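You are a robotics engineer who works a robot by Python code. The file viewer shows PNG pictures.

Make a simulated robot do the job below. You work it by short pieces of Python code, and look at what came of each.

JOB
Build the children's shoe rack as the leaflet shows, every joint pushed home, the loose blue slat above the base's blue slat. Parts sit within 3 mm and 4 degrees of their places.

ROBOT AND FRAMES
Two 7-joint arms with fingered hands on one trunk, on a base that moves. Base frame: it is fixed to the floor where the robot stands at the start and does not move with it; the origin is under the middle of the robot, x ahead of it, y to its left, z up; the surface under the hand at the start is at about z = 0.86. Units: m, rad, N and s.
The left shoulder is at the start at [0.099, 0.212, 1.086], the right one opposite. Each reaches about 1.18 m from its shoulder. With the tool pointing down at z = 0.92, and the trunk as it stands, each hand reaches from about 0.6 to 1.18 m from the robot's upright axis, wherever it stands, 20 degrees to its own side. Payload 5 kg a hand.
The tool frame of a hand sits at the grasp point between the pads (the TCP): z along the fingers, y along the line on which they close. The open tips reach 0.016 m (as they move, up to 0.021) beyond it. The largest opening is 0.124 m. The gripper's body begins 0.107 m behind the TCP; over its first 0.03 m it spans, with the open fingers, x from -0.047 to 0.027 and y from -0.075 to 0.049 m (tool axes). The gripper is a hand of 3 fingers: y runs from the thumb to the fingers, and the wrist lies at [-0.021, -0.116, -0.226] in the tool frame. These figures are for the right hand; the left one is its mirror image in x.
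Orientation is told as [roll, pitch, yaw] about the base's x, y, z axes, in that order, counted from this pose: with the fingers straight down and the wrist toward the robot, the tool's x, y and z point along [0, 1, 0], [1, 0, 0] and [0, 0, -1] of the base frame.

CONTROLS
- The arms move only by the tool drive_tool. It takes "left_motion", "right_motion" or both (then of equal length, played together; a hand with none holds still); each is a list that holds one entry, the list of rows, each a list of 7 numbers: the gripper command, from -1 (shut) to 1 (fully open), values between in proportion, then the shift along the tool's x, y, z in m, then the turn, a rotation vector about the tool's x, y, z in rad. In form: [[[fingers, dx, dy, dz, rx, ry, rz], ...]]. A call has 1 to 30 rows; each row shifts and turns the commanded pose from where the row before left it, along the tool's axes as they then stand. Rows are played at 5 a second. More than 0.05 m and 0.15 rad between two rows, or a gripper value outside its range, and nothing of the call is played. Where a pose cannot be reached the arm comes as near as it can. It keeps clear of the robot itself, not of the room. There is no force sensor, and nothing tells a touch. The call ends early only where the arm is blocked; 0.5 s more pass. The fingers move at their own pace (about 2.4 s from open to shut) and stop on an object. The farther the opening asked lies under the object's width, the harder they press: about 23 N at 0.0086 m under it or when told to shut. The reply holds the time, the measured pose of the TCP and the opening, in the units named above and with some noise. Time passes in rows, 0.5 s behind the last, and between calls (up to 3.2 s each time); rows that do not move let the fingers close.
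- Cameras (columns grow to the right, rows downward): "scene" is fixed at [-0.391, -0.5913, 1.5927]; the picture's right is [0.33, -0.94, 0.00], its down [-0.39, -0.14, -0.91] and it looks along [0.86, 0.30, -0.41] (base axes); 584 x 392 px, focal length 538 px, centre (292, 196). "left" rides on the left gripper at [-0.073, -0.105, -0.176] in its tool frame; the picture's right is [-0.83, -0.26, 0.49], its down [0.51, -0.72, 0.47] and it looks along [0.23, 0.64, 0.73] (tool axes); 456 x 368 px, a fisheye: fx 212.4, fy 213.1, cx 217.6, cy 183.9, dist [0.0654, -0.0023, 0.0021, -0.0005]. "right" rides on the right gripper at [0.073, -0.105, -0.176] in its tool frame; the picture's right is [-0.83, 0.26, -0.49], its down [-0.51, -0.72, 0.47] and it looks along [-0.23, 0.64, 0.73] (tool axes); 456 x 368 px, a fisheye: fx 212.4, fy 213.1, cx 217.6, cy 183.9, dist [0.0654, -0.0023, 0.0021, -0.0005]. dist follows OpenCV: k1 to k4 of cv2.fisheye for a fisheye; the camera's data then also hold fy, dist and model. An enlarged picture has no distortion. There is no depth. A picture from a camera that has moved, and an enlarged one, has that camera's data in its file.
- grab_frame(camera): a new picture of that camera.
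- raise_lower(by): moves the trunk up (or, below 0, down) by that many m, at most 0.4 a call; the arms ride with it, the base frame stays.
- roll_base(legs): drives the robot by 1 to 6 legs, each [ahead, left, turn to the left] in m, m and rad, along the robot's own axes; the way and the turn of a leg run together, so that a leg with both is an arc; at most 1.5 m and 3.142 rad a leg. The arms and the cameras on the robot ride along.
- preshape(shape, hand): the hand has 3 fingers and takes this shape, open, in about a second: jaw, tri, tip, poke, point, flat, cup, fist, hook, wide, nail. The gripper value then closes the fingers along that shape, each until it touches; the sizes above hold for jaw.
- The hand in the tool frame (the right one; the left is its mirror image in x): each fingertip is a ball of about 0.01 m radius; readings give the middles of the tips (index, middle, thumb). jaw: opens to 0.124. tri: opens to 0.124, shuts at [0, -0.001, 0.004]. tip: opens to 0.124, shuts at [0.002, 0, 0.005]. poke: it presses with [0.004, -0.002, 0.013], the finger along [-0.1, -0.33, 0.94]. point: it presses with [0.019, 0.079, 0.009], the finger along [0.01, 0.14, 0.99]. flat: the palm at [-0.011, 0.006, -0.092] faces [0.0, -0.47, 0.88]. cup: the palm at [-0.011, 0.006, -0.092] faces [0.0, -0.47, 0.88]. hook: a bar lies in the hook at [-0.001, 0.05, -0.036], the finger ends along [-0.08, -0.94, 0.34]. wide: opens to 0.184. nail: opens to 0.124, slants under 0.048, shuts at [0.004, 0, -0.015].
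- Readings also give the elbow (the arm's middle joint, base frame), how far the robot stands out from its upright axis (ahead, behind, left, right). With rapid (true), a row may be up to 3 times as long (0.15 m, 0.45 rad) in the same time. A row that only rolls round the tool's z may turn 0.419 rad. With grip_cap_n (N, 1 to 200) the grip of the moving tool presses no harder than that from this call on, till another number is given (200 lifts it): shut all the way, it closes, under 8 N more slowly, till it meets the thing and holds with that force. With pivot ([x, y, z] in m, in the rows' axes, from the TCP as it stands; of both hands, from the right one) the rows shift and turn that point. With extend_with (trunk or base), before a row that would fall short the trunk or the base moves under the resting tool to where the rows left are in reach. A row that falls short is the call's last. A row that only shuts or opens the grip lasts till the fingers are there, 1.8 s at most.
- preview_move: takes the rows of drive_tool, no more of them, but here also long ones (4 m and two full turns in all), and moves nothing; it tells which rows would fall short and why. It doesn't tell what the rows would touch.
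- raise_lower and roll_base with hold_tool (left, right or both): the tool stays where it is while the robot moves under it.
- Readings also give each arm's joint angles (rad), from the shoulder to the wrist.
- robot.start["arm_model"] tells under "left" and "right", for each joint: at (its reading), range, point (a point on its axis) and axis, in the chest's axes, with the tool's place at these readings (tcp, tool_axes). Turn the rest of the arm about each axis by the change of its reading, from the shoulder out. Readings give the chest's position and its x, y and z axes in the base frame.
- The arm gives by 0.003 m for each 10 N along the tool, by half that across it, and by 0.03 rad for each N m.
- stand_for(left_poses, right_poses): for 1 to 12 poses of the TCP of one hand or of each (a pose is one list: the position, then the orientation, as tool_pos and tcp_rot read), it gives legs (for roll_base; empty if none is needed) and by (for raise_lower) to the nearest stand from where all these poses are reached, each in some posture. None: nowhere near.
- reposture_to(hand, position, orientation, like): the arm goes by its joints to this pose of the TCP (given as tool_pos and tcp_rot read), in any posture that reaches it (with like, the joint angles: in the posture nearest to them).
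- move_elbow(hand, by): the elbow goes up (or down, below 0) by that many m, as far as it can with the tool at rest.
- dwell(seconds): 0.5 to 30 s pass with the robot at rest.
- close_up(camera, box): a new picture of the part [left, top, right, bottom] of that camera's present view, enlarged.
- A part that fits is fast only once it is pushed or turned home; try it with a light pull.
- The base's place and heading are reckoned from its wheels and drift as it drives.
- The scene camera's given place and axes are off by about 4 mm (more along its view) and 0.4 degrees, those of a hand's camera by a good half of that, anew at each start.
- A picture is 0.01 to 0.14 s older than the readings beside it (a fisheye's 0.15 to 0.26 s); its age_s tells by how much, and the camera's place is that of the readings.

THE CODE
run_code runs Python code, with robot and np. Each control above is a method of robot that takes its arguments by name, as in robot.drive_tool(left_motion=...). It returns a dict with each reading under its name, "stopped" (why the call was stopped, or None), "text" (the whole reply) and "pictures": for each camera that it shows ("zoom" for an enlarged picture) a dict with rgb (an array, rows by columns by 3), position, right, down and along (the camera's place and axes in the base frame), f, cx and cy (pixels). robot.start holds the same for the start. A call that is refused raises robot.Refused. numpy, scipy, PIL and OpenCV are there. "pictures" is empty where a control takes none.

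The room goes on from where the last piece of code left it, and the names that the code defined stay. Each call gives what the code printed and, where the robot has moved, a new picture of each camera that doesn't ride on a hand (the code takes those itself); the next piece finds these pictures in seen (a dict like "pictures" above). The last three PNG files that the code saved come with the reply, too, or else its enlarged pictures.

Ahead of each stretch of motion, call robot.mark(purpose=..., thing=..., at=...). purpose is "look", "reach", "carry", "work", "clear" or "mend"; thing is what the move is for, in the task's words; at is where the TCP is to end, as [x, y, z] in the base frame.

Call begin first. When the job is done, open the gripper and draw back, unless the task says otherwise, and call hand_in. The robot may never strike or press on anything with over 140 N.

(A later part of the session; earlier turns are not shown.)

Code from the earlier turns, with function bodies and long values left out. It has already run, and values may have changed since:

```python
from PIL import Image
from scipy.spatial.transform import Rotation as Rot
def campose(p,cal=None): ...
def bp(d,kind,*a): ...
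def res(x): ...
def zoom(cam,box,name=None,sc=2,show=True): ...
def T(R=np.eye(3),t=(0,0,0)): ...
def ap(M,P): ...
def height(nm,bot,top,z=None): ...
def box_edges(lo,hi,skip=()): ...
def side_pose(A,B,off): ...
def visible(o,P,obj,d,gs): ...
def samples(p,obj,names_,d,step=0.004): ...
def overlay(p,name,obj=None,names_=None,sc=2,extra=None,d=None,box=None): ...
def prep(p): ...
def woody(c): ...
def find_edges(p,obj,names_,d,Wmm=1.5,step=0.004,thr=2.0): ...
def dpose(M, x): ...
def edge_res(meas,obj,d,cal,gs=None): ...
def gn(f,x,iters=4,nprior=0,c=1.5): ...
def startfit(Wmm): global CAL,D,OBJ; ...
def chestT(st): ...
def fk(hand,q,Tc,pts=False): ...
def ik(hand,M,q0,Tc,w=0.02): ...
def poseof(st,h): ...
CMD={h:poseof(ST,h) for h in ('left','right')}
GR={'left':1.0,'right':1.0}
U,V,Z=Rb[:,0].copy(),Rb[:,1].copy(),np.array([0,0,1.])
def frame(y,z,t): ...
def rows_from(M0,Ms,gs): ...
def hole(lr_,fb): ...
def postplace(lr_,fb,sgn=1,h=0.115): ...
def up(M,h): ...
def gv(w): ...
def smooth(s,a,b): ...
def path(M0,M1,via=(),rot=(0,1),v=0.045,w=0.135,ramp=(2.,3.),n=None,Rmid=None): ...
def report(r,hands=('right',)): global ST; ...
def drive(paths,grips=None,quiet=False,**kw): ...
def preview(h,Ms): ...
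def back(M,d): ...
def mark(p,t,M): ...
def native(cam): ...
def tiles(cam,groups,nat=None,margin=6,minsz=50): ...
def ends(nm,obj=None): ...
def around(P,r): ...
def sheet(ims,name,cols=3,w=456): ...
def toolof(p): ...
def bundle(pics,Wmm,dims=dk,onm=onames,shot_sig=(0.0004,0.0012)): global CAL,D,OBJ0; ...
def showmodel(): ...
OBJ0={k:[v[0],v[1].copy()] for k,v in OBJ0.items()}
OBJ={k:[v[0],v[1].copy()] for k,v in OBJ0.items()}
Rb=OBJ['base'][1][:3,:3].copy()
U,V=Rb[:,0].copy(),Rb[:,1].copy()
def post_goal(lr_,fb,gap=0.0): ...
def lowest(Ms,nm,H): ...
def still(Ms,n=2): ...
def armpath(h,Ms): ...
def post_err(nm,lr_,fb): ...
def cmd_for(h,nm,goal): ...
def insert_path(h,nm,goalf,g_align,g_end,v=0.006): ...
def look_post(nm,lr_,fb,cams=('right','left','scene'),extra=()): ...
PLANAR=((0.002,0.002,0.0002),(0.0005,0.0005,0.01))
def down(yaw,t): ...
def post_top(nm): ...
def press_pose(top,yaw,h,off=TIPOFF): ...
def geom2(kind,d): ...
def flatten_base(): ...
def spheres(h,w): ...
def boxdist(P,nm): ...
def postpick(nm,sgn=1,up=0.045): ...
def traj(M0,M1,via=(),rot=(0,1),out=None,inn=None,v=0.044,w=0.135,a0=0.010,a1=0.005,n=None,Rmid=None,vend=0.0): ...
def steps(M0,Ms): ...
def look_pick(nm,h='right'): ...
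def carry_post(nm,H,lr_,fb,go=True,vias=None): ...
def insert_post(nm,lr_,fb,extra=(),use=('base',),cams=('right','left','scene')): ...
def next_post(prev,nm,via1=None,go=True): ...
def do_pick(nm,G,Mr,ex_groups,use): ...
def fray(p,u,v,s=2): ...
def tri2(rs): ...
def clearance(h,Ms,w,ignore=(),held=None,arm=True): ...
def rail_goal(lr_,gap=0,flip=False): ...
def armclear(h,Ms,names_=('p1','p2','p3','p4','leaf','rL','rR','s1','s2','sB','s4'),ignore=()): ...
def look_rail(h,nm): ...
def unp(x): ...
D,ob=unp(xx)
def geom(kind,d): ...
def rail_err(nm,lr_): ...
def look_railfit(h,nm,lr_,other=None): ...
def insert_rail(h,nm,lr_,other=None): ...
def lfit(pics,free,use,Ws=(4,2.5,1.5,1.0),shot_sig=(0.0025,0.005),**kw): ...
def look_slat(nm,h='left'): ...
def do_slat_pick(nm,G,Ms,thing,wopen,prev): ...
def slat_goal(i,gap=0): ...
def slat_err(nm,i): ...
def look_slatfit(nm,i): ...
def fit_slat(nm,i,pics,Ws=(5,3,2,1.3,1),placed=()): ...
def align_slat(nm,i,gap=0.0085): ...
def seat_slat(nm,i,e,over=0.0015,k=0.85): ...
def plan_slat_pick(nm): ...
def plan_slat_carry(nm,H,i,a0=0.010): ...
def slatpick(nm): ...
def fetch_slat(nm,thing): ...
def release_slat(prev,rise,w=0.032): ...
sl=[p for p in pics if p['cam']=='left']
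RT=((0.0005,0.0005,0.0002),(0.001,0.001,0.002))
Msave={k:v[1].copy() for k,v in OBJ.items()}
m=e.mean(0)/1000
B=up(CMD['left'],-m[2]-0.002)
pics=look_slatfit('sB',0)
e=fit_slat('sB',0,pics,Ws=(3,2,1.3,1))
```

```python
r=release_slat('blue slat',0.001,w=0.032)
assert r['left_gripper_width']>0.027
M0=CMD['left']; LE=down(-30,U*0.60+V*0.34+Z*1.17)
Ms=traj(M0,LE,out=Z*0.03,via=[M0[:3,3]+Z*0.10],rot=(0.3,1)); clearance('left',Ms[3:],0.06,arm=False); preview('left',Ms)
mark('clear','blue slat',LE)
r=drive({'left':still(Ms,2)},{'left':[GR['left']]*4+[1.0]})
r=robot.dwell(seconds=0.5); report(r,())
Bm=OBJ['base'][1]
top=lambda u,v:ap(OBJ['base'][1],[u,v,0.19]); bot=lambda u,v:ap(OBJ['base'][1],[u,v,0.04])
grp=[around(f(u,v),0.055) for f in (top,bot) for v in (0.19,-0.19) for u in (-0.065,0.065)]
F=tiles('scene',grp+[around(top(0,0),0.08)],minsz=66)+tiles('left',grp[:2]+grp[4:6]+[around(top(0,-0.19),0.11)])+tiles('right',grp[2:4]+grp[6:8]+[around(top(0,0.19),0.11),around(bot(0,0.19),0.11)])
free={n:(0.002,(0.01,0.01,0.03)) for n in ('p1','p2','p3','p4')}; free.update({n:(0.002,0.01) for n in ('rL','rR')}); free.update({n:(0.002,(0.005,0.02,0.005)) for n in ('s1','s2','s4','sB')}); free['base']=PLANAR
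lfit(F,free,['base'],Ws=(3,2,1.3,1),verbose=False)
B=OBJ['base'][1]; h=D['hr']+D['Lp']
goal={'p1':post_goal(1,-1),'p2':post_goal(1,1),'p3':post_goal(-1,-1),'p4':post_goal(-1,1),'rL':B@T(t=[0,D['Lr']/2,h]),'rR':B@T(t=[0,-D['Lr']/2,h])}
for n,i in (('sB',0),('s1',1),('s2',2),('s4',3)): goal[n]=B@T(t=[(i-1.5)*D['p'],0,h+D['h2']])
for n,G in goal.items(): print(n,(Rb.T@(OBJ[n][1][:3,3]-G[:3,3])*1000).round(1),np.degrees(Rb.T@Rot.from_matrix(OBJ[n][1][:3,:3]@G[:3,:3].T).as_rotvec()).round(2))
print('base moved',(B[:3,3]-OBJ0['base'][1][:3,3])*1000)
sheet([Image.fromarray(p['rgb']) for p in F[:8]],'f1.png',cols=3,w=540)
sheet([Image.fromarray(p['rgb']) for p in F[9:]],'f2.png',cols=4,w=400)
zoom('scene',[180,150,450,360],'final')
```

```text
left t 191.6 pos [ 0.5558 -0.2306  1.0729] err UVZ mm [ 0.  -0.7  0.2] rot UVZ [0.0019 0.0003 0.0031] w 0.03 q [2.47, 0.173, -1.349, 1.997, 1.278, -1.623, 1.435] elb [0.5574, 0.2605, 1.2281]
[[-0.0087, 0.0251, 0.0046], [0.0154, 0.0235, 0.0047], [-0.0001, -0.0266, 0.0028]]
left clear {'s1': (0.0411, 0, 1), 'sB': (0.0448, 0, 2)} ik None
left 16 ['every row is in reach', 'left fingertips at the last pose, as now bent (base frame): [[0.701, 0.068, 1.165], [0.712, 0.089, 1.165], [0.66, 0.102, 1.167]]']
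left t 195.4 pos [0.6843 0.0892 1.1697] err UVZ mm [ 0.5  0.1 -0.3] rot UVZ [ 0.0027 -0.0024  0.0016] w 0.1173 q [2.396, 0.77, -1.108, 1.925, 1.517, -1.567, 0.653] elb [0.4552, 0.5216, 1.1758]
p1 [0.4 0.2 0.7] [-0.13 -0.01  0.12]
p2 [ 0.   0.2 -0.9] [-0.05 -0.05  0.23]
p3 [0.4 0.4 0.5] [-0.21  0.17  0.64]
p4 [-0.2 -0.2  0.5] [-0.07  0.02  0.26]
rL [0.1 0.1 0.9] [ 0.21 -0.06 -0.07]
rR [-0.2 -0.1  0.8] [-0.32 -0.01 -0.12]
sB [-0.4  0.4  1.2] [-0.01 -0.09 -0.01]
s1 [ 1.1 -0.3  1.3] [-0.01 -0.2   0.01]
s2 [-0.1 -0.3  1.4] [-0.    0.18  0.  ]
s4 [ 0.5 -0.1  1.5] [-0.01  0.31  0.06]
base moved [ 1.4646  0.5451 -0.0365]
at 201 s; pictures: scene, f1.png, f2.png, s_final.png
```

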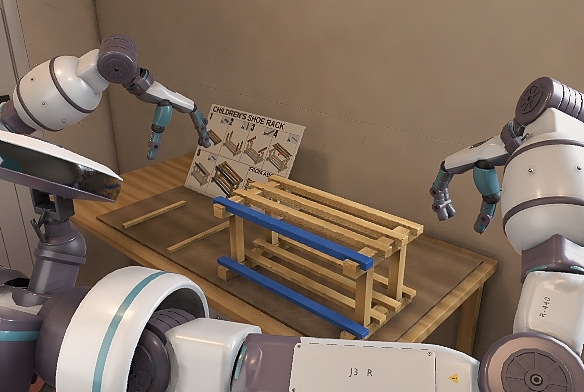

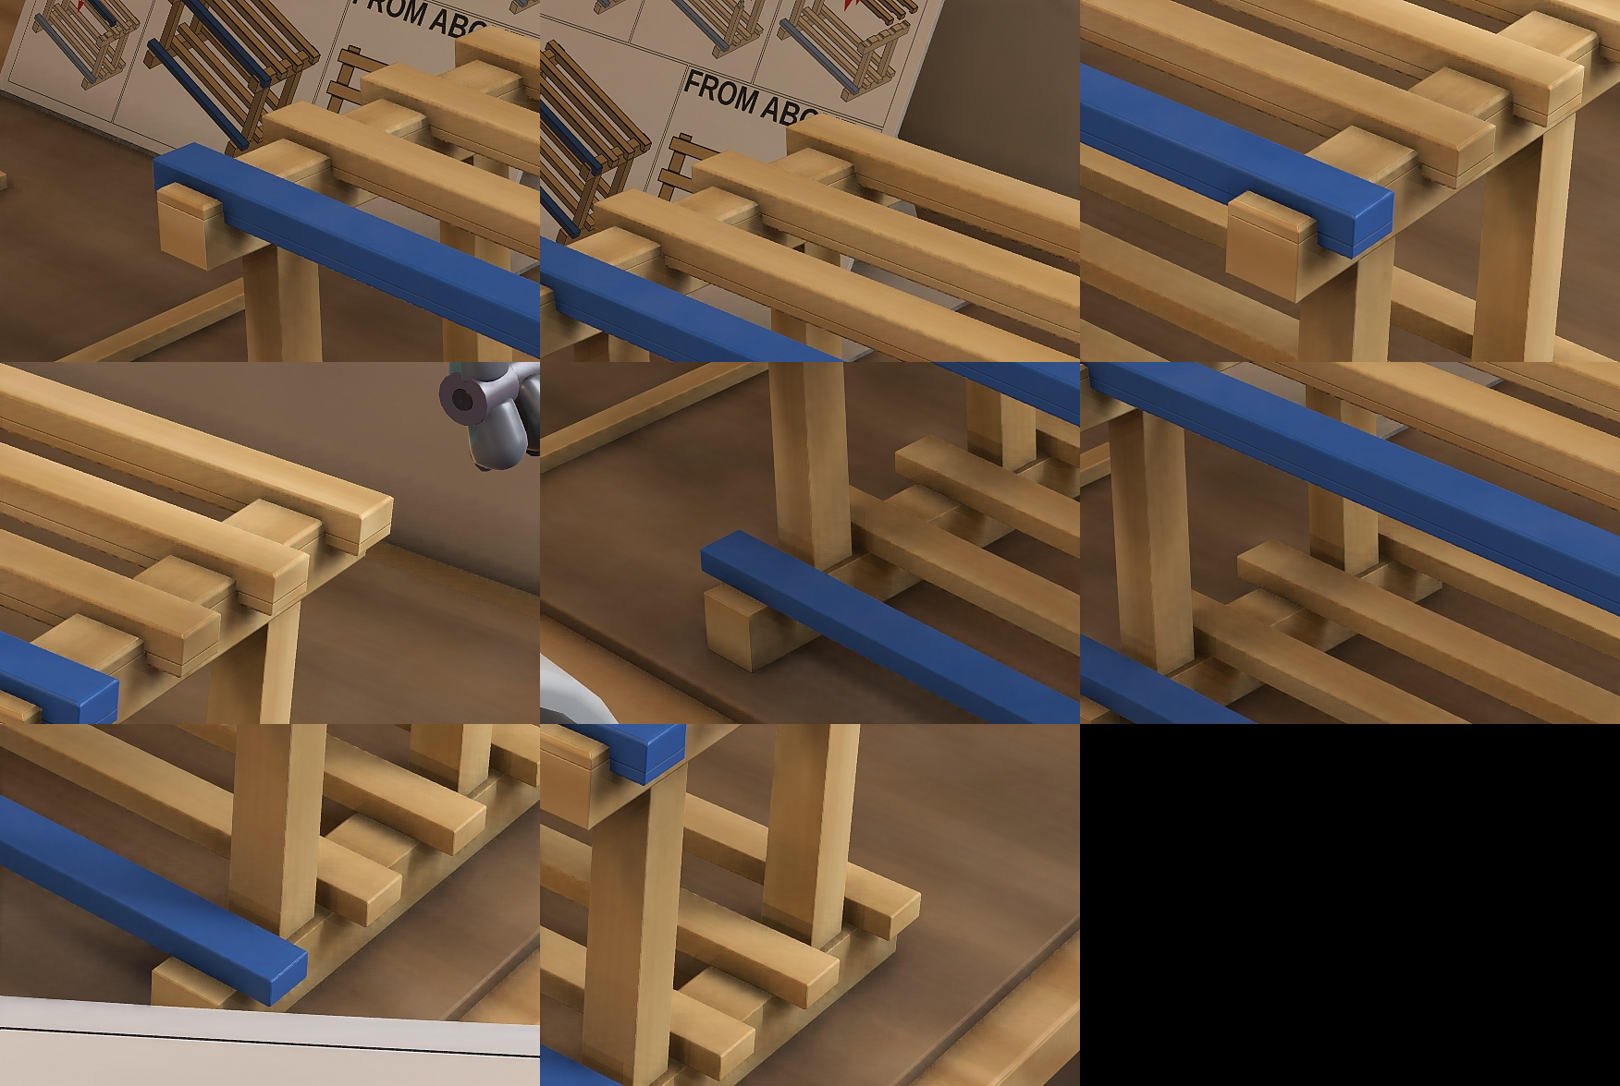

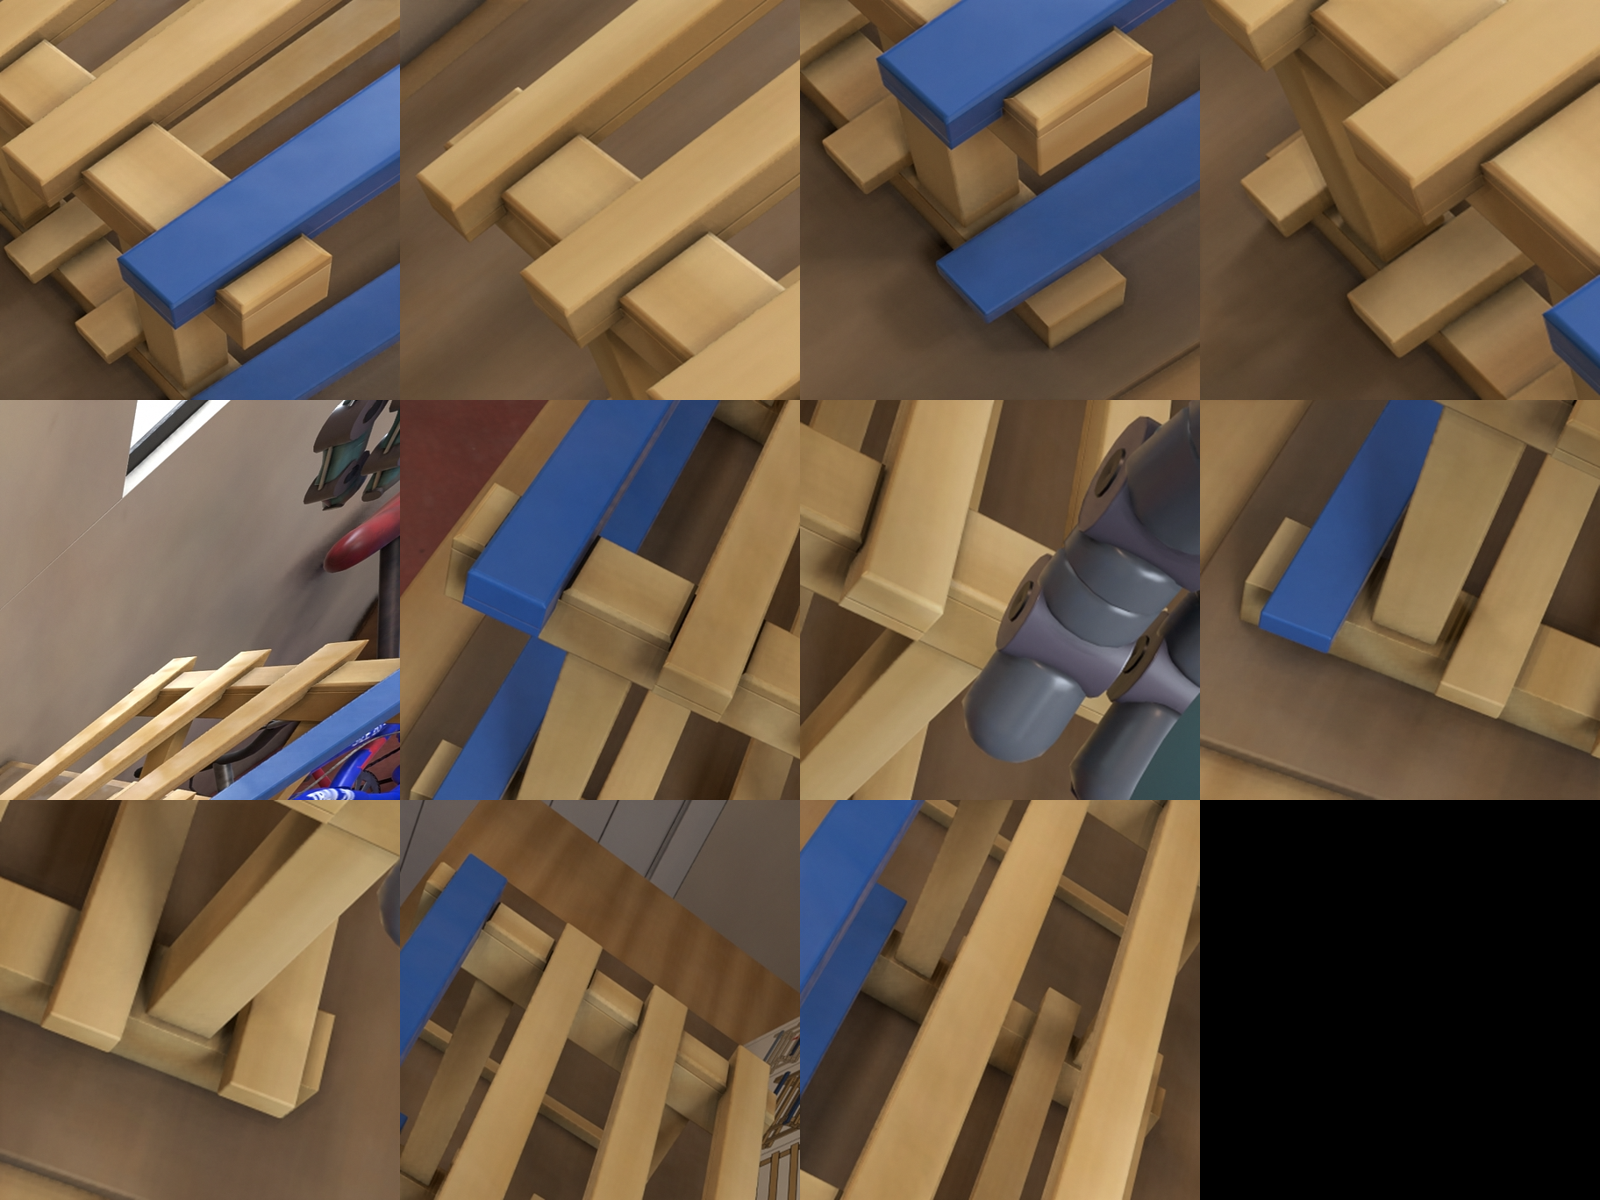

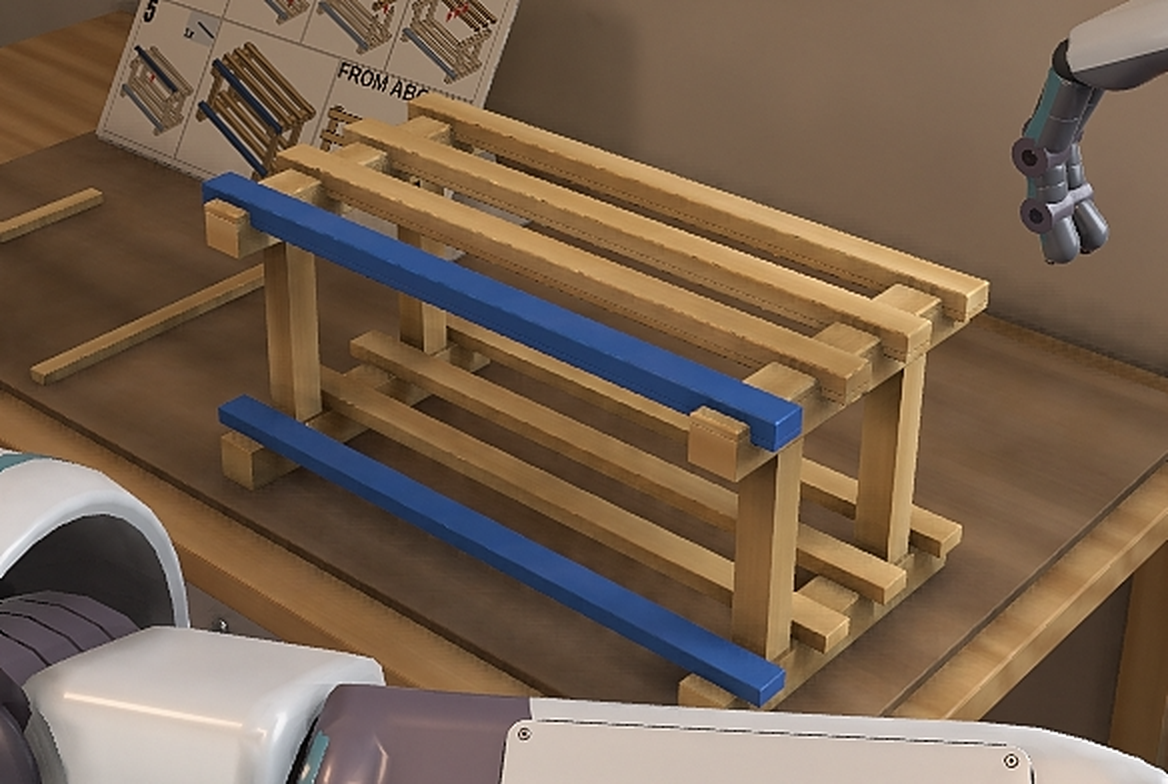

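Request:
hand_in()

```text
Handed in.
```

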